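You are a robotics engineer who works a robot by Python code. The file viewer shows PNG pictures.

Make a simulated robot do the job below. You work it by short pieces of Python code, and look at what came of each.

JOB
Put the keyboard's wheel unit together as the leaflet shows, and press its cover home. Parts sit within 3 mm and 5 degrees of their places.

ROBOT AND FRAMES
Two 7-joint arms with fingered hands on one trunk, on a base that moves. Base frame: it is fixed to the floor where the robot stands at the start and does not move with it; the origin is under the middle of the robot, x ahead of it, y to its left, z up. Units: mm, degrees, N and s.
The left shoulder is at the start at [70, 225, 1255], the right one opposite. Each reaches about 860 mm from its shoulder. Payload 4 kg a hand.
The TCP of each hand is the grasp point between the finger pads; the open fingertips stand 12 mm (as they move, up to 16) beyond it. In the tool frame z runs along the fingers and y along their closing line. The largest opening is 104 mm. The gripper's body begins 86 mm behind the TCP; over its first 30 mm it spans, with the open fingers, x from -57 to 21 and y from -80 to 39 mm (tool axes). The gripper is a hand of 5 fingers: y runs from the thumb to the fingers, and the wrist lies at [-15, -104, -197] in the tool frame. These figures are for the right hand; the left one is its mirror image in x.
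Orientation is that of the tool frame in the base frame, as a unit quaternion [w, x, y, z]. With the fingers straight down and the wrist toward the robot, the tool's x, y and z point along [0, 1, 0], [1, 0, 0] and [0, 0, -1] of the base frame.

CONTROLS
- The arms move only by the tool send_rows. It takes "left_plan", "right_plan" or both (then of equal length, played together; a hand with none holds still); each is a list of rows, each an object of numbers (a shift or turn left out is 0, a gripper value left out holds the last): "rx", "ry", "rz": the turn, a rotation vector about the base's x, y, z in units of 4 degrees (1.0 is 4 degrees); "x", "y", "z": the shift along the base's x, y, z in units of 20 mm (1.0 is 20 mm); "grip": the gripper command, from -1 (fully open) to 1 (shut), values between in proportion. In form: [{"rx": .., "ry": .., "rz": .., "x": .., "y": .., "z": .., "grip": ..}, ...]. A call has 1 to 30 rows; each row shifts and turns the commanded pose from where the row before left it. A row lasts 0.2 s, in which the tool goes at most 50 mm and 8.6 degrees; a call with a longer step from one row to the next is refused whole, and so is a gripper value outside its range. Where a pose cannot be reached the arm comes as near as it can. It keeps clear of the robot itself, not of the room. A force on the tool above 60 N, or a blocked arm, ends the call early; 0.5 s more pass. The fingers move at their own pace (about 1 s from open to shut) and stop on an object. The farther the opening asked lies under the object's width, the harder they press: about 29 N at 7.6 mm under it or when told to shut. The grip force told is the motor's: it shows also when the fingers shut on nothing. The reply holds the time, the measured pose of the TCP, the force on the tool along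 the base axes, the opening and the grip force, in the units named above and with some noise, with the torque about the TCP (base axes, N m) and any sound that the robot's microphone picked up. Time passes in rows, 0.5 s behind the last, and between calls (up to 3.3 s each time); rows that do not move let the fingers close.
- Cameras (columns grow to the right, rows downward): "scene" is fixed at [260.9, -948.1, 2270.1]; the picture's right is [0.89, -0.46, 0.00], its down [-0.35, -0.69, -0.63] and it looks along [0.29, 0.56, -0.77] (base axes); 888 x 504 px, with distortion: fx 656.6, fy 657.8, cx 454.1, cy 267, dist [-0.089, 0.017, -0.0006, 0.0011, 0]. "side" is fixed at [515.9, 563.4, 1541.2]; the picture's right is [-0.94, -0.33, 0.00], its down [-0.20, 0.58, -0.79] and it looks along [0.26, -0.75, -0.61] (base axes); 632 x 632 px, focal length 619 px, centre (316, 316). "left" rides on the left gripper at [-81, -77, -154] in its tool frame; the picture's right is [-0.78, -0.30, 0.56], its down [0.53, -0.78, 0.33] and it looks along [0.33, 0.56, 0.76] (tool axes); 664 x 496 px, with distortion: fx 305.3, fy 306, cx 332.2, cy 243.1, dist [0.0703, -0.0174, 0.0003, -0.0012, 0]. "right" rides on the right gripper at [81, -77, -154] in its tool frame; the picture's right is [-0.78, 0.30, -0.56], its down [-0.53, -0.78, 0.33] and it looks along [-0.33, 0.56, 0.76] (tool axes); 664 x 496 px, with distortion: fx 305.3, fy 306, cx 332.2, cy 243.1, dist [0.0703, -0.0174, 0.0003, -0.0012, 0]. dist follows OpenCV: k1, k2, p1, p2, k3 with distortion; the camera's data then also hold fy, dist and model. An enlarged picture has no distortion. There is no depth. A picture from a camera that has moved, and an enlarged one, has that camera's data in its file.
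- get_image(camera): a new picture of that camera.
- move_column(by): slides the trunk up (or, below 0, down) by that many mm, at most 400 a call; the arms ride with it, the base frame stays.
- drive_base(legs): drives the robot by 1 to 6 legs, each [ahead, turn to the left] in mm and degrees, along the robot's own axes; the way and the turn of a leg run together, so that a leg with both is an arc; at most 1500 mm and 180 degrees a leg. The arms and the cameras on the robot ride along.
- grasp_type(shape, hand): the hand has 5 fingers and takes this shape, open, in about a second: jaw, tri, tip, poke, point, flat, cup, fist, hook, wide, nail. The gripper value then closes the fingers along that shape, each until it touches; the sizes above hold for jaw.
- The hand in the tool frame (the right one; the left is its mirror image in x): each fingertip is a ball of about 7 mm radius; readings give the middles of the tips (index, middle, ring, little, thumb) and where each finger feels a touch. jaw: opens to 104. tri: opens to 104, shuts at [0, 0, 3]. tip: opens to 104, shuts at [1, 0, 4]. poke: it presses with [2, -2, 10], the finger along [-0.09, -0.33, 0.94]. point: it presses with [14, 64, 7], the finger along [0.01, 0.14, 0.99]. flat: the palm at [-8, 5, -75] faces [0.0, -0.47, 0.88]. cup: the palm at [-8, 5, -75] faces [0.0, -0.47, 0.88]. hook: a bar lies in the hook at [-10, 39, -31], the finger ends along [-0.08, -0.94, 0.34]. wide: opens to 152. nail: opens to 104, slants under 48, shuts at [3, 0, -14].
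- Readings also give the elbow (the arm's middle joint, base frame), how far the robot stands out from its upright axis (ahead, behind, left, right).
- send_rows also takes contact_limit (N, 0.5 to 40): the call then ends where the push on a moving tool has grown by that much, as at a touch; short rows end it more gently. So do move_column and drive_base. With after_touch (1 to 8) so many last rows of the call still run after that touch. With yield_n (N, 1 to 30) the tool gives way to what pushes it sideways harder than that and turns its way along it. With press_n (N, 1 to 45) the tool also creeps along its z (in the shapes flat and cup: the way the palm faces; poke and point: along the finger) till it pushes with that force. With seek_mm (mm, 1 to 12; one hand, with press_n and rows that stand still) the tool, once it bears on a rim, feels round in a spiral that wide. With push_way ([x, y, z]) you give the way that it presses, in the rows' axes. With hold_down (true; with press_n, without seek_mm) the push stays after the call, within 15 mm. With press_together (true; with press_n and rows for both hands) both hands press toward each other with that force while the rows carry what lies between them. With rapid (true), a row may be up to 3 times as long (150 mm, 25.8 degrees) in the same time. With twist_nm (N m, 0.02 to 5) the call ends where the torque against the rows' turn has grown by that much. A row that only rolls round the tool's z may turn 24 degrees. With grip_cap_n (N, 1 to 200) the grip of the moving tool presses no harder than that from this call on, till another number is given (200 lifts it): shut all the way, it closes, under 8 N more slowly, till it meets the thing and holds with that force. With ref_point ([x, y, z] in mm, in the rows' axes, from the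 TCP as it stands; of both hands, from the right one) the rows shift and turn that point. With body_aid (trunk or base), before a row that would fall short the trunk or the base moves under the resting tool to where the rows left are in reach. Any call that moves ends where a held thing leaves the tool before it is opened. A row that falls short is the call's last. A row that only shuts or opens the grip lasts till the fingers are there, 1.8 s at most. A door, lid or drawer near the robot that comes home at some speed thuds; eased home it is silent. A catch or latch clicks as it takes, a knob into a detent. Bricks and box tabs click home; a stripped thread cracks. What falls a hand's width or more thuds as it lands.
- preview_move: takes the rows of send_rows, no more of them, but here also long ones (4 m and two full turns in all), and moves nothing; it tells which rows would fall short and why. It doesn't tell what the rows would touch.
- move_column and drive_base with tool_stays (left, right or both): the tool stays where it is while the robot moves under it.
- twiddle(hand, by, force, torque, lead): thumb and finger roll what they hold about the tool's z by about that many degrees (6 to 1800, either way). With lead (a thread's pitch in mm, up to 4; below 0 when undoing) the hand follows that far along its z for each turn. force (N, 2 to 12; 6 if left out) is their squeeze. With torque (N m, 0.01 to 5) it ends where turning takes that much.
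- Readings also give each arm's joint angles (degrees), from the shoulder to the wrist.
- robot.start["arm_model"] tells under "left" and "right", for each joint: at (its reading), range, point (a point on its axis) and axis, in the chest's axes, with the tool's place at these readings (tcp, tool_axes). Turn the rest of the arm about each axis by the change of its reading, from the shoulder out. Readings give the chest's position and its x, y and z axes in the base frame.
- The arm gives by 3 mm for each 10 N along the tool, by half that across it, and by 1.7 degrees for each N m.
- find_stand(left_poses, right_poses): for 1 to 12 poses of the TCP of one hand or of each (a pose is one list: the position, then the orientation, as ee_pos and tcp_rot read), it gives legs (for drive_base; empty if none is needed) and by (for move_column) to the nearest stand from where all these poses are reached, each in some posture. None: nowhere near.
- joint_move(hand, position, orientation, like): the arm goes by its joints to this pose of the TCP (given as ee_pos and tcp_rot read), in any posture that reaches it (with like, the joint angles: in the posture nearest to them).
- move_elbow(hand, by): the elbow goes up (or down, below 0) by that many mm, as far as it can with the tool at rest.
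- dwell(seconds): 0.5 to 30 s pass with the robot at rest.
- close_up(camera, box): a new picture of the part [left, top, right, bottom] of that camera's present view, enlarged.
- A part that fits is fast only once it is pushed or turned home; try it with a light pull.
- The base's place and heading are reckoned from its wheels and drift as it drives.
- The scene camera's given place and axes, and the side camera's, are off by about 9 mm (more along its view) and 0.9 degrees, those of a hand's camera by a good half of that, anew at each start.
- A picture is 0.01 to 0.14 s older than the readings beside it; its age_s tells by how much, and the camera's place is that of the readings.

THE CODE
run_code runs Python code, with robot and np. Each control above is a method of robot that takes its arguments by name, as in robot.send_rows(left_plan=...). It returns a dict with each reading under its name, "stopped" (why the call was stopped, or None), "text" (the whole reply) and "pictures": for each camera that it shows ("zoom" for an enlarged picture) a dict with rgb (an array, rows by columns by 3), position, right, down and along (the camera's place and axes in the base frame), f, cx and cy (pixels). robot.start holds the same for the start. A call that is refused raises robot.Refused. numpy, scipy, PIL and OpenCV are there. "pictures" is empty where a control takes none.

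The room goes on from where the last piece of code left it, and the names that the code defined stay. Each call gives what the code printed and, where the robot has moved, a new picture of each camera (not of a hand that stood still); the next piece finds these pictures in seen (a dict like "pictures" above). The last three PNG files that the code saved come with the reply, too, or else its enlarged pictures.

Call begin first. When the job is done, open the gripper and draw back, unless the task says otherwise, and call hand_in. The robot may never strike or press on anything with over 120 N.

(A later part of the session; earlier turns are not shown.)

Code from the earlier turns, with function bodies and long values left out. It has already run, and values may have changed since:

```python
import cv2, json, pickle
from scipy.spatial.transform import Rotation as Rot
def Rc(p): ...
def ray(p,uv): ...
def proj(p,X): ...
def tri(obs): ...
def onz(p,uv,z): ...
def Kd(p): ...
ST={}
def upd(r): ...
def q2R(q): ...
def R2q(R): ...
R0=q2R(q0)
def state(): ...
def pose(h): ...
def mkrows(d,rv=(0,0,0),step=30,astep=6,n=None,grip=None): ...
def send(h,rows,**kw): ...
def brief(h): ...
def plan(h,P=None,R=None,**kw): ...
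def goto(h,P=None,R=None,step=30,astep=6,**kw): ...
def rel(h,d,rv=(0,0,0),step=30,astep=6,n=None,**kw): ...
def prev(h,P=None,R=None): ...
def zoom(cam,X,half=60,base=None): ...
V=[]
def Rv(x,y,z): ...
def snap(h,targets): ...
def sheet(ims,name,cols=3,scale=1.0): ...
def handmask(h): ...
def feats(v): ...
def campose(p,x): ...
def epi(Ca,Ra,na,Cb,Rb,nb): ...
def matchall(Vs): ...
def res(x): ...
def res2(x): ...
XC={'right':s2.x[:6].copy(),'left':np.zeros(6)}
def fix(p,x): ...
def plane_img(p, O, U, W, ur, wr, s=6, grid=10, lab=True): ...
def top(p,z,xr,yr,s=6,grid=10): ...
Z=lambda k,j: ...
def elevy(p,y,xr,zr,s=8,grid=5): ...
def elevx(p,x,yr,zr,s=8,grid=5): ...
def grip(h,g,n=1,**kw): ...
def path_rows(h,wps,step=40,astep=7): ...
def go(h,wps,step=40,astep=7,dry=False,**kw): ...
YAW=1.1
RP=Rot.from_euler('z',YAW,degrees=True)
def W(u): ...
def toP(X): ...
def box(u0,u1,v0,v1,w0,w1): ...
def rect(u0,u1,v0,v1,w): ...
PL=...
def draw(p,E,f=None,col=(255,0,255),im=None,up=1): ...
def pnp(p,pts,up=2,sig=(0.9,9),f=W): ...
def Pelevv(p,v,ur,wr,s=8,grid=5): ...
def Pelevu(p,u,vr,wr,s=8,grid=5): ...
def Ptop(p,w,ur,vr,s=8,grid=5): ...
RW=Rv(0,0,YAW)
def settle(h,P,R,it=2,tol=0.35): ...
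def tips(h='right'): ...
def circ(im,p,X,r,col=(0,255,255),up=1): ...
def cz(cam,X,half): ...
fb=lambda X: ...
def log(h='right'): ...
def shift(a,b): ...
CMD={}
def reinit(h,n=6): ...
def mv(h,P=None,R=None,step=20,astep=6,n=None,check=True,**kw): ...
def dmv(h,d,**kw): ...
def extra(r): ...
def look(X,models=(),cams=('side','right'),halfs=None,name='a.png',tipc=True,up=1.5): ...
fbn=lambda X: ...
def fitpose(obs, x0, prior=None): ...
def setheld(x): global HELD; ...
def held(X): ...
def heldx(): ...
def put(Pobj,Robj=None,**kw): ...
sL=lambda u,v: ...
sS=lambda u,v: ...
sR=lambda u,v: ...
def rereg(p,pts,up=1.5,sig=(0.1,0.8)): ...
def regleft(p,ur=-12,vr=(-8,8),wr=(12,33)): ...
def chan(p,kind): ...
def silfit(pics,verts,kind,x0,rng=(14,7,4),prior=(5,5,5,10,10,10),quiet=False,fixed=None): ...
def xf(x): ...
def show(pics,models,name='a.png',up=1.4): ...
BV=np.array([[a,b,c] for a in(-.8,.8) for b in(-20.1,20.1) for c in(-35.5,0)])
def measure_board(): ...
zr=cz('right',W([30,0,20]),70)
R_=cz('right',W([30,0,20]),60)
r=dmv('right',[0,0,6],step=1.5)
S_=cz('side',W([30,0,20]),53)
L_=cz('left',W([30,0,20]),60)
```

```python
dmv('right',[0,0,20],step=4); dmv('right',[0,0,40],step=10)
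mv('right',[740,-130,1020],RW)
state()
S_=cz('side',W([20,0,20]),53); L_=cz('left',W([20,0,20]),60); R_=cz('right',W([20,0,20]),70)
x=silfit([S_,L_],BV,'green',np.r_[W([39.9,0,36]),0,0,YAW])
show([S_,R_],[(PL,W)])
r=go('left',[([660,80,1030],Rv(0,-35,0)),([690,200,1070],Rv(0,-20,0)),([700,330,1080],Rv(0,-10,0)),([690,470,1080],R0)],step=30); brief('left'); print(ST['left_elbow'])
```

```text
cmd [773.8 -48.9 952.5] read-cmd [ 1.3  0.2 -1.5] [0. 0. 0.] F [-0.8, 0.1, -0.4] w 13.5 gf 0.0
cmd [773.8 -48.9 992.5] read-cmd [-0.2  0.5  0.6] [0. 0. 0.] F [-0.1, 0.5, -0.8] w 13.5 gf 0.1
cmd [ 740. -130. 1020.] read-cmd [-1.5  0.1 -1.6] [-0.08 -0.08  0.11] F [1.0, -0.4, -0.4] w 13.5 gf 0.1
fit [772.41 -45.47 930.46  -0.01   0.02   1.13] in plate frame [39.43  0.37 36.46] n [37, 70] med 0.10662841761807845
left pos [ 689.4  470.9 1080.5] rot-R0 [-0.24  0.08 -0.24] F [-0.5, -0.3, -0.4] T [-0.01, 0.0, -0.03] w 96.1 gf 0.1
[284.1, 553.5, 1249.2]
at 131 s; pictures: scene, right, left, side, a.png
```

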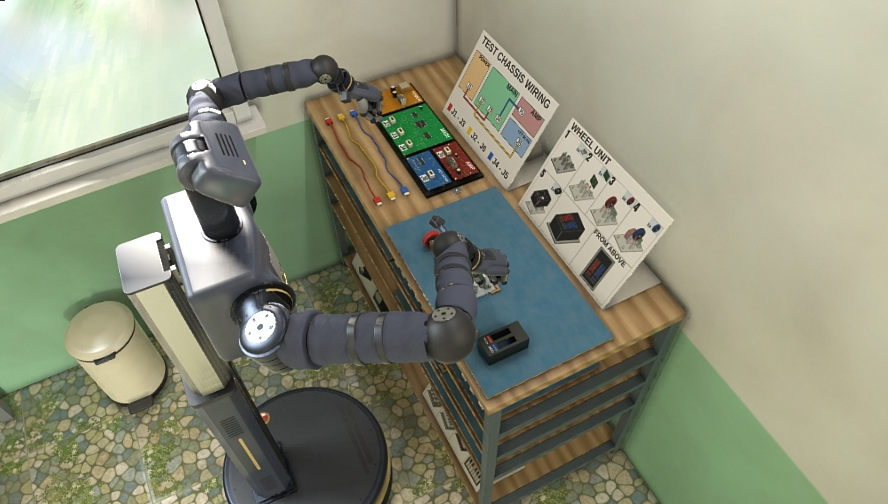

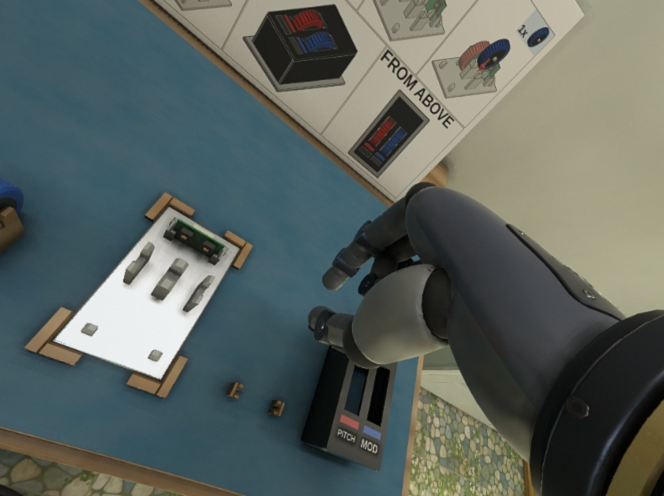

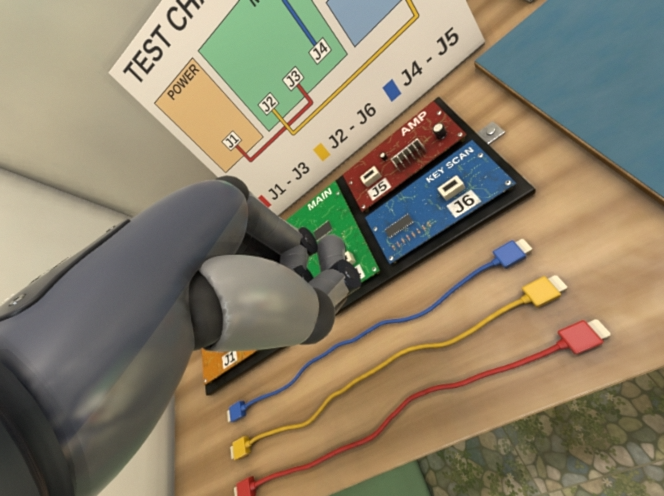

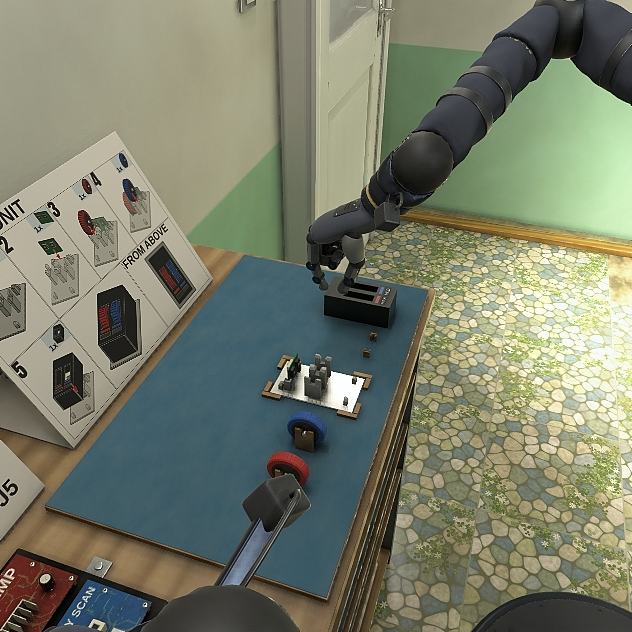

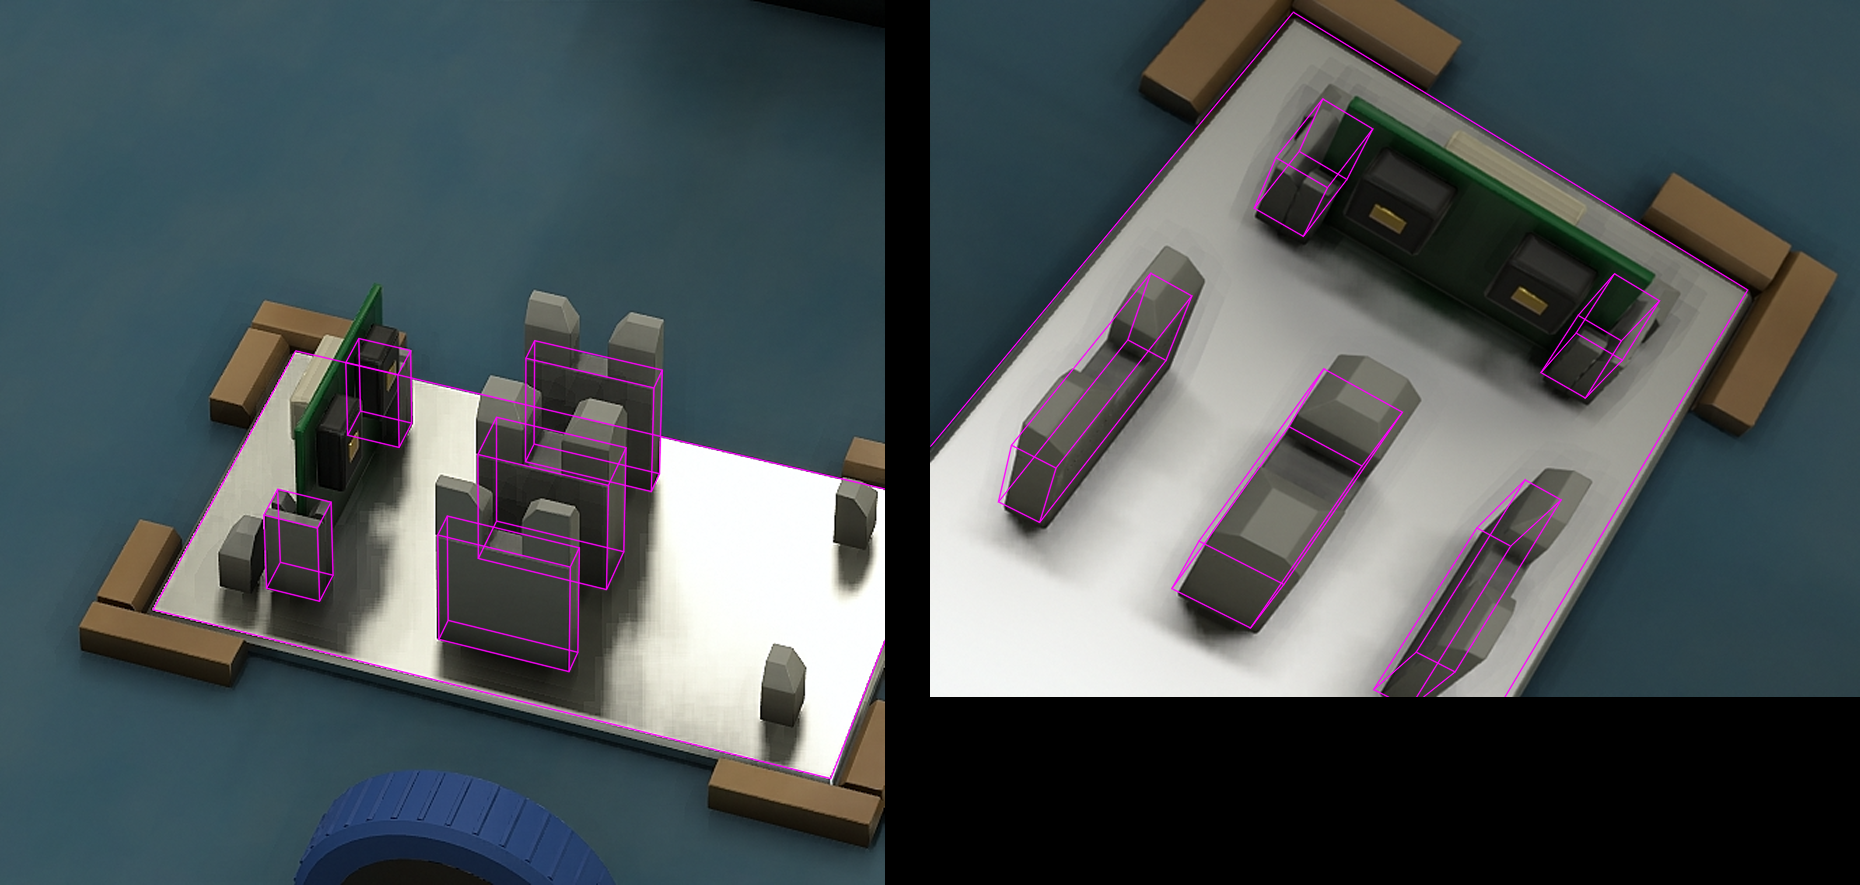

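```python
def wheelV(r=25,hw=7,c=2,n=48):
    t=np.linspace(0,2*np.pi,n,endpoint=False)
    return np.concatenate([np.c_[rr*np.cos(t),np.full(n,y),rr*np.sin(t)] for rr,y in((r-c,hw),(r,hw-c),(r,-hw+c),(r-c,-hw))])
def wheelE(r=25,hw=7,c=2,n=48):
    v=wheelV(r,hw,c,n).reshape(4,n,3); E=[(v[k,i],v[k,(i+1)%n]) for k in(0,3) for i in range(n)]
    return E+[(np.array([0,-11.5,0.]),np.array([0,11.5,0.]))]
pr=(5,5,5,10,0.01,10)
for r_,hw,c in[(25,7,2),(25,7,1.5),(25,7.2,2),(24.5,7,2),(25.3,7,2),(25,6.8,2)]:
    print(r_,hw,c)
    xb=silfit([Z(k,3) for k in(0,4,5,6,8,9)],wheelV(r_,hw,c),'blue',[711,57.7,921,0,0,1.1],prior=pr)
    xr=silfit([Z(k,3) for k in(4,5,6,8)],wheelV(r_,hw,c),'red',[709.6,128.3,921,0,0,1.1],prior=pr)
WV=wheelV();WE=wheelE()
xb=silfit([Z(k,3) for k in(0,4,5,6,8,9)],WV,'blue',[711,57.7,921,0,0,1.1],prior=pr)
xr=silfit([Z(k,3) for k in(4,5,6,8)],WV,'red',[709.6,128.3,921,0,0,1.1],prior=pr)
show([Z(4,3),Z(6,3),Z(8,3),cz('side',[710,90,921],60)],[(WE,xf(xb)),(WE,xf(xr))])
```

```text
25 7 2
fit [711.12  58.21 922.05  -0.36   0.     0.85] in plate frame [-19.86 105.21  28.05] n [46, 38, 39, 37, 38, 55] med 0.6784110757268722
fit [709.89 128.45 921.33  -1.29  -0.     0.53] in plate frame [-19.75 175.46  27.33] n [36, 26, 42, 32] med 0.4664928764736791
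25 7 1.5
fit [711.12  58.1  921.41  -0.77  -0.     0.95] in plate frame [-19.87 105.11  27.41] n [52, 40, 42, 52, 42, 43] med 0.7195095826194329
fit [709.82 128.62 921.    -0.23   0.     0.93] in plate frame [-19.81 175.63  27.  ] n [39, 27, 51, 33] med 0.5892932091240295
25 7.2 2
fit [711.22  58.24 921.64  -0.11   0.     1.2 ] in plate frame [-19.77 105.24  27.64] n [46, 38, 40, 45, 37, 54] med 0.6508045452076219
fit [709.82 128.43 921.38  -0.53   0.     0.71] in plate frame [-19.81 175.44  27.38] n [37, 26, 46, 32] med 0.4910383955331917
24.5 7 2
fit [711.65  58.34 922.43  -0.05   0.     0.53] in plate frame [-19.33 105.33  28.43] n [45, 31, 33, 30, 33, 48] med 0.7069407337105149
fit [710.26 128.35 921.76  -1.92  -0.     0.16] in plate frame [-19.37 175.36  27.76] n [38, 26, 37, 31] med 0.5431538487225976
25.3 7 2
fit [710.92  58.07 921.67  -0.84   0.     1.02] in plate frame [-20.06 105.07  27.67] n [53, 42, 47, 49, 49, 53] med 0.8291498048769064
fit [709.55 128.41 921.05  -1.33   0.     0.91] in plate frame [-20.08 175.42  27.05] n [39, 28, 59, 42] med 0.5939637336704955
25 6.8 2
fit [711.33  58.33 922.15  -0.33   0.     0.37] in plate frame [-19.65 105.33  28.15] n [47, 32, 35, 34, 36, 50] med 0.6664390234277164
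fit [709.92 128.42 921.3   -2.16  -0.     0.37] in plate frame [-19.72 175.43  27.3 ] n [37, 25, 39, 33] med 0.39760905970622107
fit [711.12  58.21 922.05  -0.36   0.     0.85] in plate frame [-19.86 105.21  28.05] n [46, 38, 39, 37, 38, 55] med 0.6784110757268722
fit [709.89 128.45 921.33  -1.29  -0.     0.53] in plate frame [-19.75 175.46  27.33] n [36, 26, 42, 32] med 0.4664928764736791
at 131 s; pictures: a.png
```

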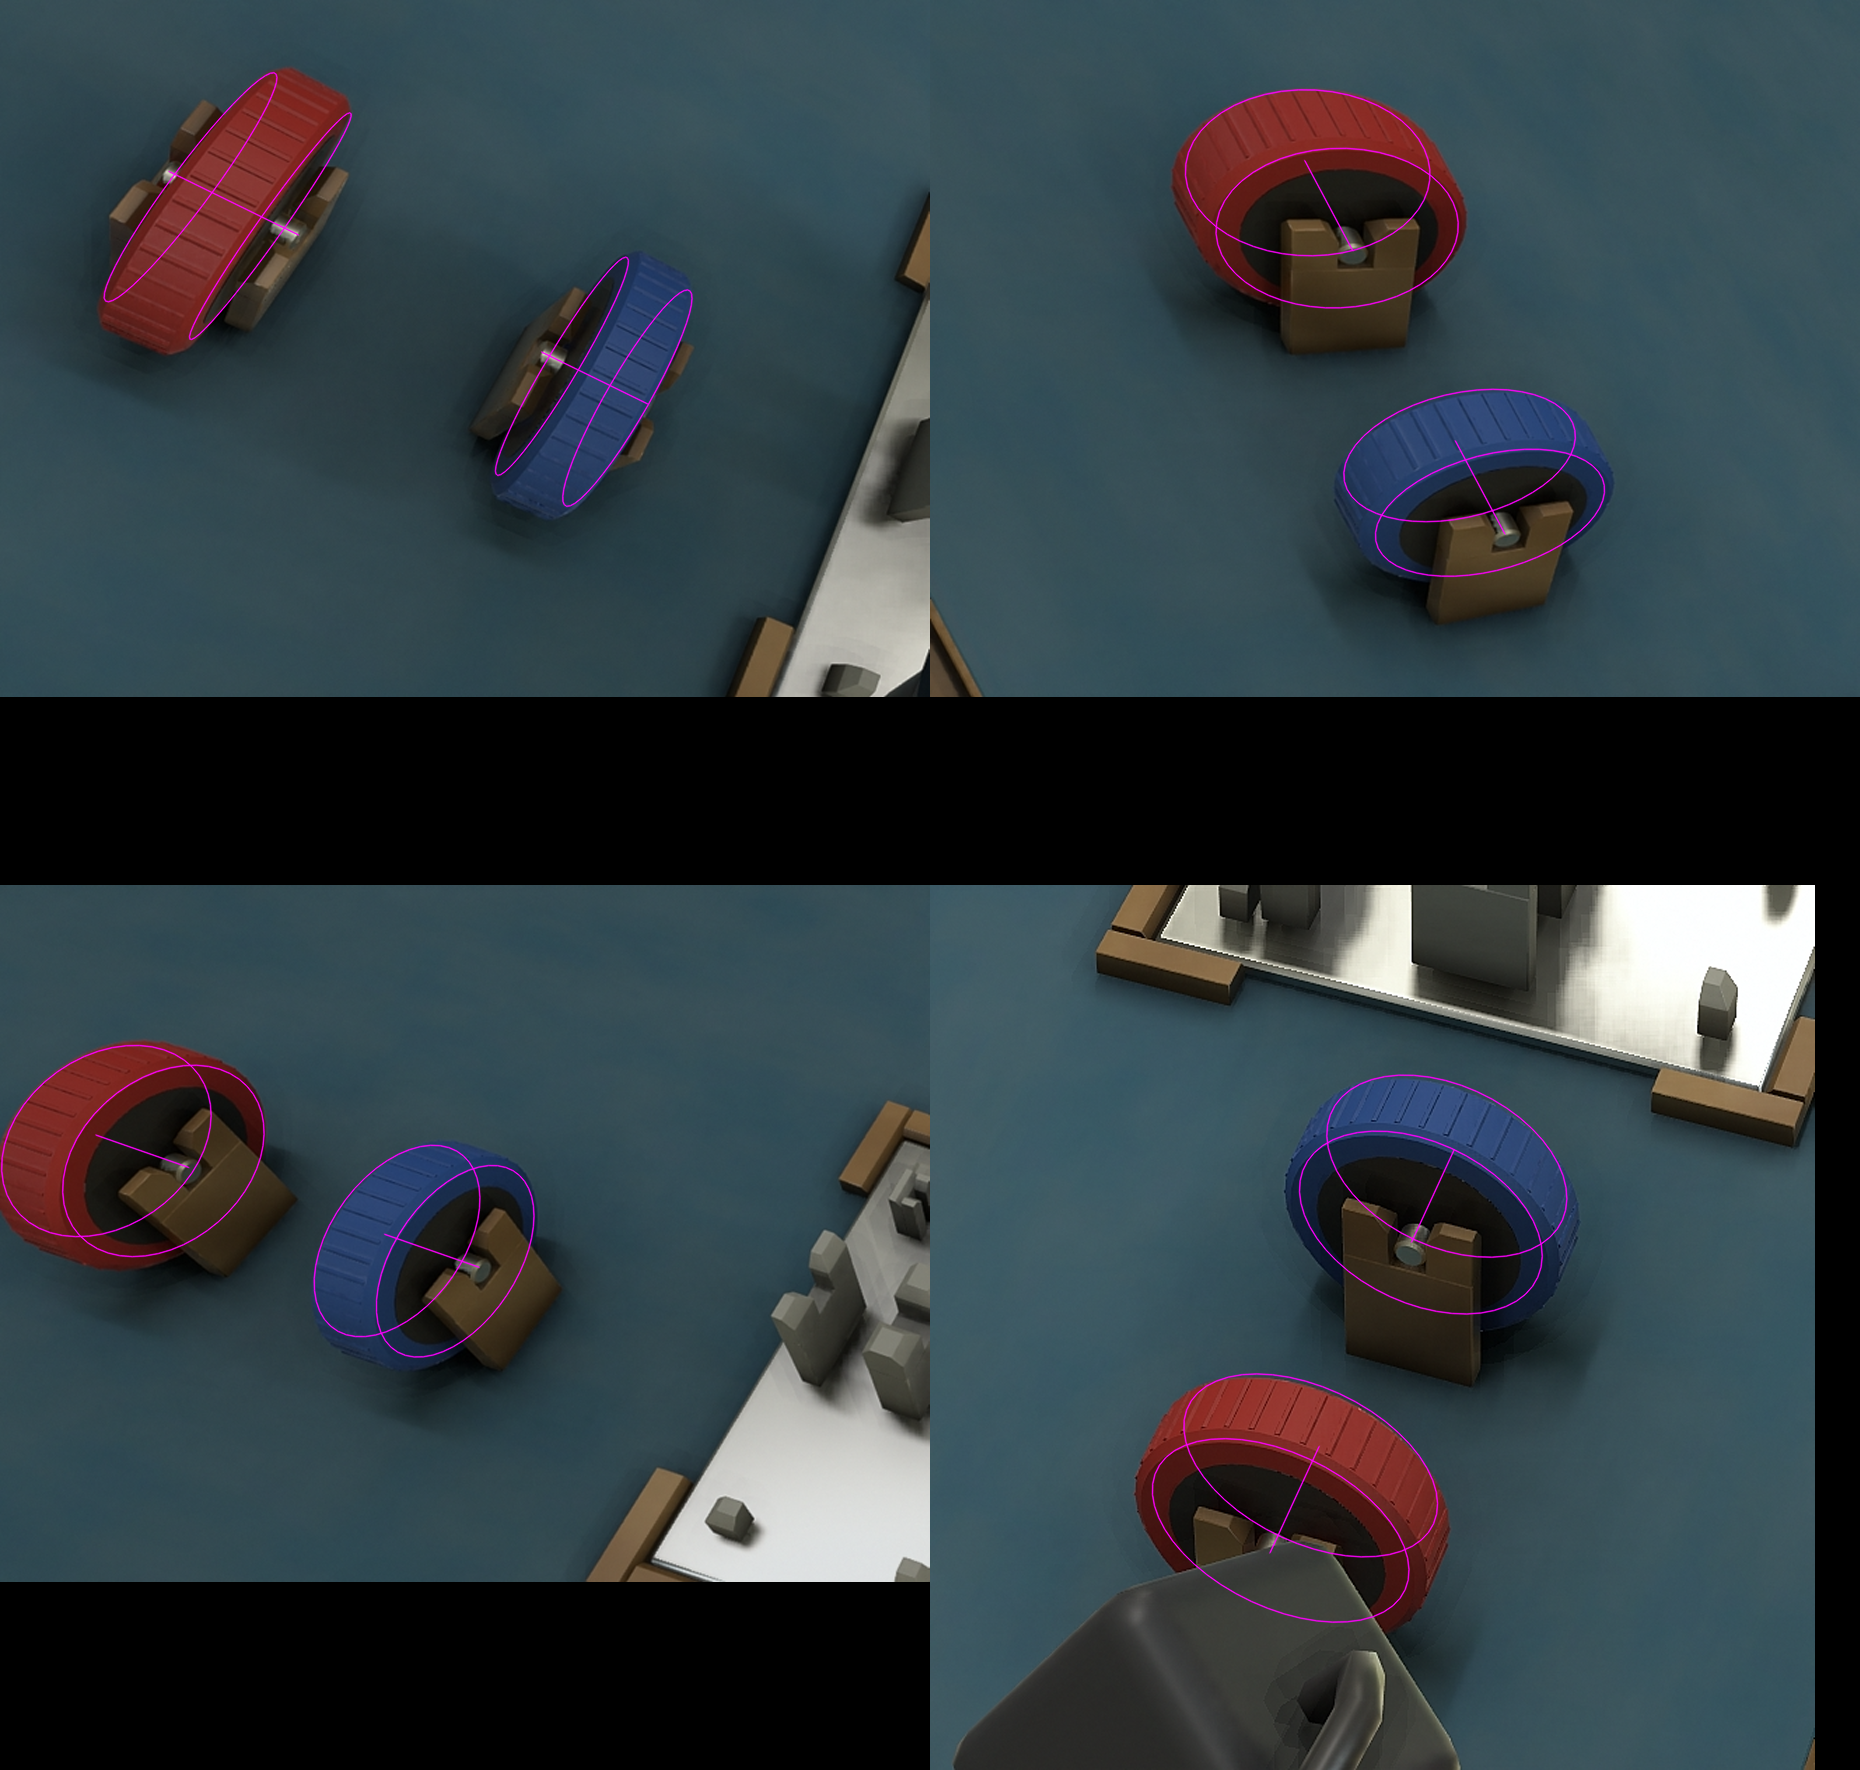

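```python
TH=25
RT=RP*Rot.from_euler('y',-TH,degrees=True)*R0
def tcp_for(c,R=RT): return np.array(c,float)-R.apply([0.5,0,3.3])
RC=np.array([709.8,128.3,921.0])
send('right',[dict(grip=-0.33),dict(x=0.0)],grip_cap_n=10)
mv('right',tcp_for(RC)+[0,-60,100],RT,step=25,astep=4)
mv('right',tcp_for(RC)+[0,0,55],RT,step=20)
reinit('right',6); print(ST['right_joint angles'],ST['right_elbow'],ST['right_fingertips'],ST['right_width'])
mv('right',tcp_for(RC)+[0,0,40],RT,step=5)
o=look(RC+[0,0,20],[(WE,xf(np.r_[RC,0,0,YAW]))],halfs={'right':120,'side':60},up=1.4)
```

```text
cmd [ 708.42   67.77 1023.99] read-cmd [ 0.58  0.13 -1.09] [-0.03 -0.07  0.14] F [0.5, -0.3, 0.4] w 71.0 gf 0.0
cmd [708.42 127.77 978.99] read-cmd [-0.32  1.13 -0.49] [-0.18 -0.07  0.1 ] F [0.1, 0.3, 0.4] w 71.0 gf 0.0
reinit [708.3  128.27 978.83] [0.71 0.63 0.43] [  0.25 -25.08   1.31]
[78.3, -2.5, -103.8, 94.6, -164.0, 91.9, -75.5] [560.3, -192.7, 1181.6] [[-0.4, 41.4, 4.6], [-8.1, -4.1, -47.4], [-24.7, -7.4, -56.5], [-36.7, -8.0, -62.0], [0.3, -43.0, 3.4]] 71.0
cmd [708.42 127.77 963.99] read-cmd [ 0.38  0.53 -0.89] [-0.09 -0.16  0.04] F [-0.5, -0.3, 0.0] w 71.0 gf 0.2
at 140 s; pictures: scene, right, side, a.png
```

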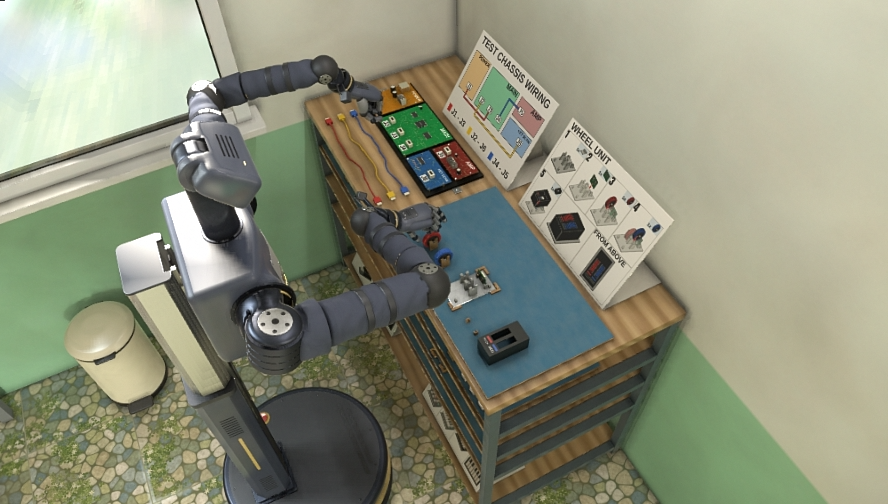

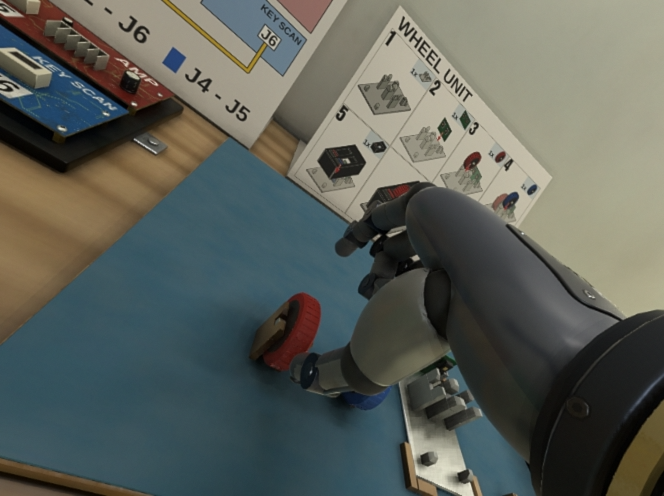

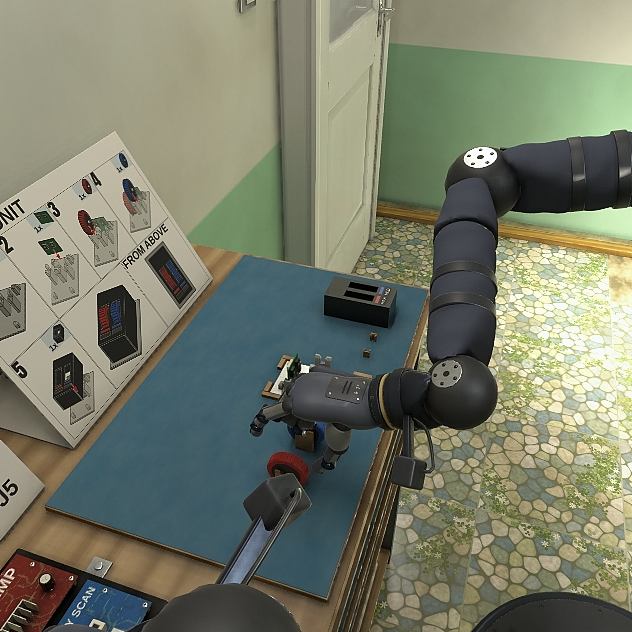

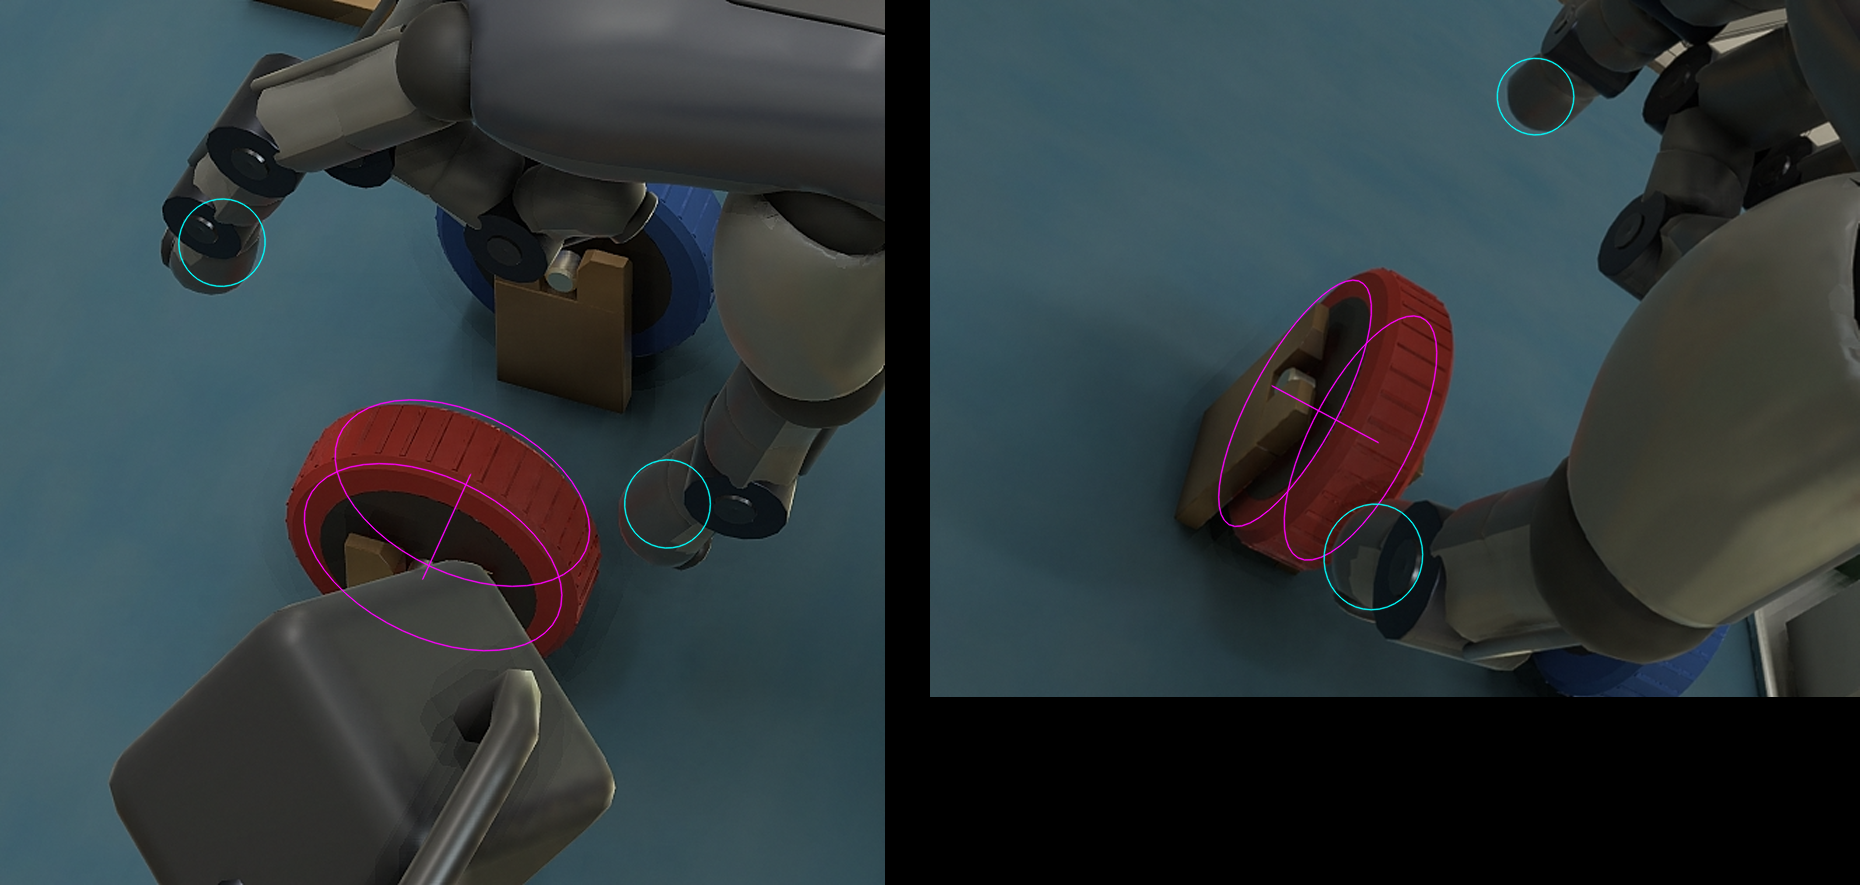

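```python
mt=np.mean([v['pose'][1].inv().apply(v['base']['position']-v['pose'][0]) for v in V],0)
mR=Rot.concatenate([v['pose'][1].inv()*Rot.from_matrix(Rc(v['base'])) for v in V]).mean()
print(mt,mR.as_matrix())
def czc(X,half):
    p,R=CMD['right']; C=p+R.apply(mt); Rm=(R*mR).as_matrix()
    def setp(q): 
        q=dict(q); q['position']=C; q['right'],q['down'],q['along']=Rm[:,0],Rm[:,1],Rm[:,2]; return fix(q,XC['right'])
    base=setp(robot.get_image(camera='right')['pictures']['right'])
    return setp(zoom('right',X,half,base))
def survey(C,kind,offs):
    P0=CMD['right'][0].copy(); pics=[]
    for d in offs:
        mv('right',P0+d,step=15); state(); pics.append(czc(C,70))
    mv('right',P0,step=15)
    x=silfit(pics,WV,kind,np.r_[C,0,0,YAW],rng=(30,14,7,4),prior=pr)
    show(pics[:4],[(WE,xf(x))]); return x
xr2=survey(RC,'red',[np.array(d,float) for d in[(0,0,0),(0,-70,25),(50,-40,25),(0,-30,10)]])
```

```text
[  80.96  -76.6  -154.11] [[-0.78 -0.54 -0.33]
 [ 0.3  -0.78  0.56]
 [-0.56  0.33  0.76]]
cmd [708.42 127.77 963.99] read-cmd [ 0.18  0.43 -0.49] [ 0.07 -0.16  0.08] F [-0.1, -0.3, 0.1] w 71.0 gf 0.1
cmd [708.42  57.77 988.99] read-cmd [-0.42  0.03  0.31] [ 0.04 -0.16  0.24] F [-0.5, 1.1, 0.3] w 71.0 gf 0.0
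cmd [758.42  87.77 988.99] read-cmd [-0.02  0.83 -1.39] [ 0.04 -0.    0.24] F [-0.6, -0.4, -0.1] w 71.0 gf 0.0
cmd [708.42  97.77 973.99] read-cmd [-0.12 -0.17 -0.49] [-0.09 -0.16  0.04] F [-0.1, -0.3, -0.5] w 71.0 gf 0.0
cmd [708.42 127.77 963.99] read-cmd [-0.52  0.13 -0.89] [-0.17 -0.09  0.03] F [-0.6, 0.2, 0.0] w 71.0 gf 0.0
fit [710.48 127.15 922.03   0.16  -0.     1.17] in plate frame [-19.18 174.15  28.03] n [57, 84, 75, 49] med 0.8953056773926358
at 148 s; pictures: scene, side, a.png
```

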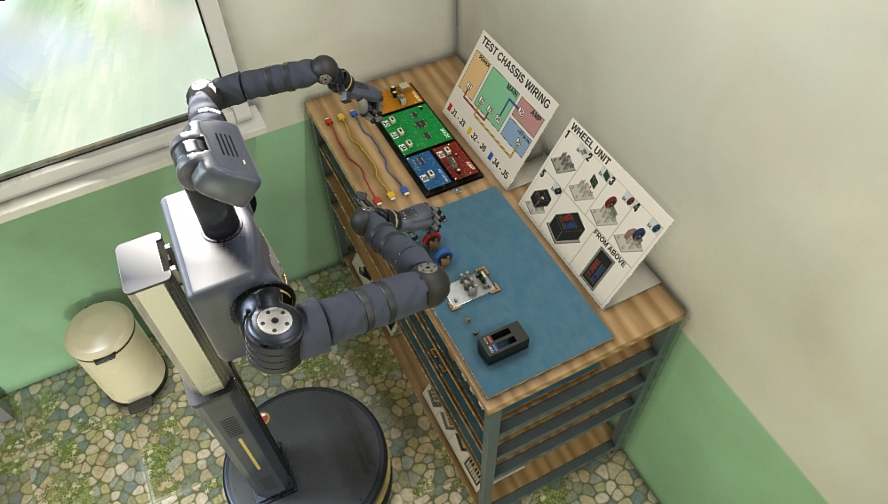

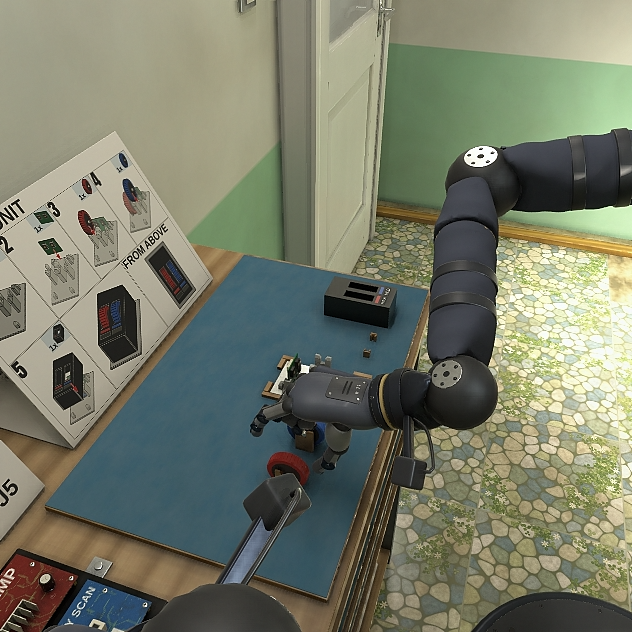

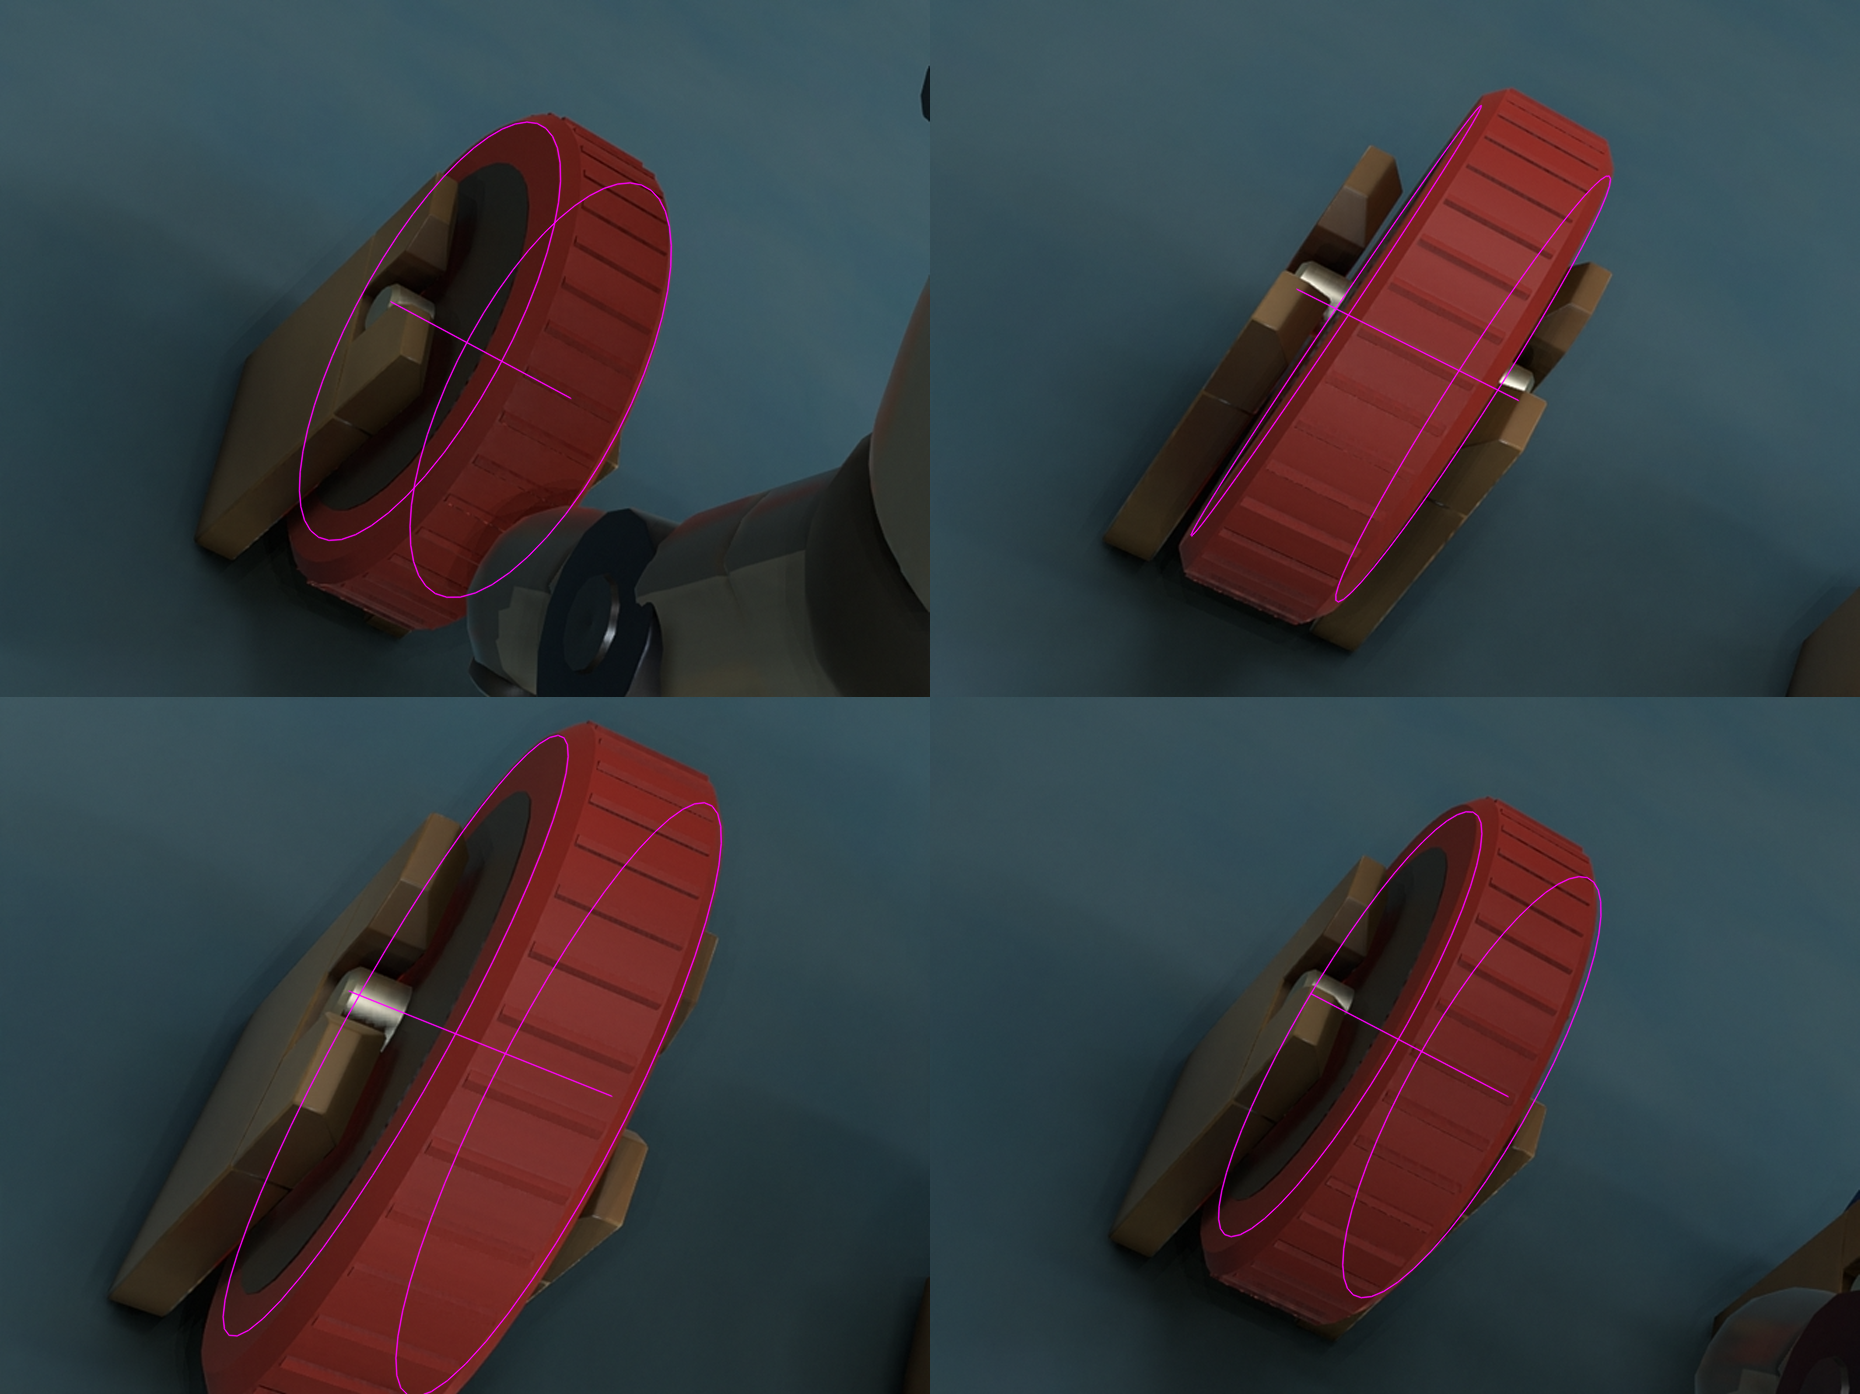

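```python
go('left',[([690,540,1080],R0)],step=30); brief('left')
RC2=np.array([710.4,127.2,921.7])
mv('right',tcp_for(RC2)+[0,0,30],RT,step=5)
r=mv('right',tcp_for(RC2),RT,step=3,contact_limit=3); extra(r)
def look2(X,models=(),hs=56,hr=90,tipc=True,name='a.png',up=1.4):
    pics=[cz('side',X,hs),czc(X,hr)]; ims=[]
    for p in pics:
        im=cv2.resize(p['rgb'],None,fx=up,fy=up,interpolation=cv2.INTER_CUBIC)
        for E,f in models: draw(p,E,f,im=im,up=up)
        if tipc:
            for t in (CMD['right'][0]+CMD['right'][1].apply(np.array(ST['right_fingertips'],float)))[[0,4]]: circ(im,p,t,7,up=up)
        ims.append(im)
    sheet(ims,name,2); return pics
state(); print(ST['right_fingertips'])
pics=look2(RC2,[(WE,xf(np.r_[RC2,0,0,YAW]))],hr=120)
```

```text
left pos [ 690.   539.6 1081.7] rot-R0 [ 0.16 -0.16  0.16] F [0.7, -0.1, -0.5] T [-0.03, 0.02, -0.01] w 96.1 gf 0.1
cmd [709.02 126.67 954.69] read-cmd [ 0.08 -0.07 -0.19] [-0.1  -0.08 -0.29] F [-0.5, 0.8, -0.2] w 71.0 gf 0.0
cmd [709.02 126.67 924.69] read-cmd [-0.12  0.33  0.01] [-0.1  -0.08 -0.29] F [-0.2, -1.1, -0.7] w 71.0 gf 0.1
[]
[[-0.4, 41.4, 4.6], [-8.1, -4.1, -47.4], [-24.7, -7.4, -56.5], [-36.7, -8.0, -62.0], [0.3, -43.0, 3.4]]
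at 152 s; pictures: scene, right, left, side, a.png
```

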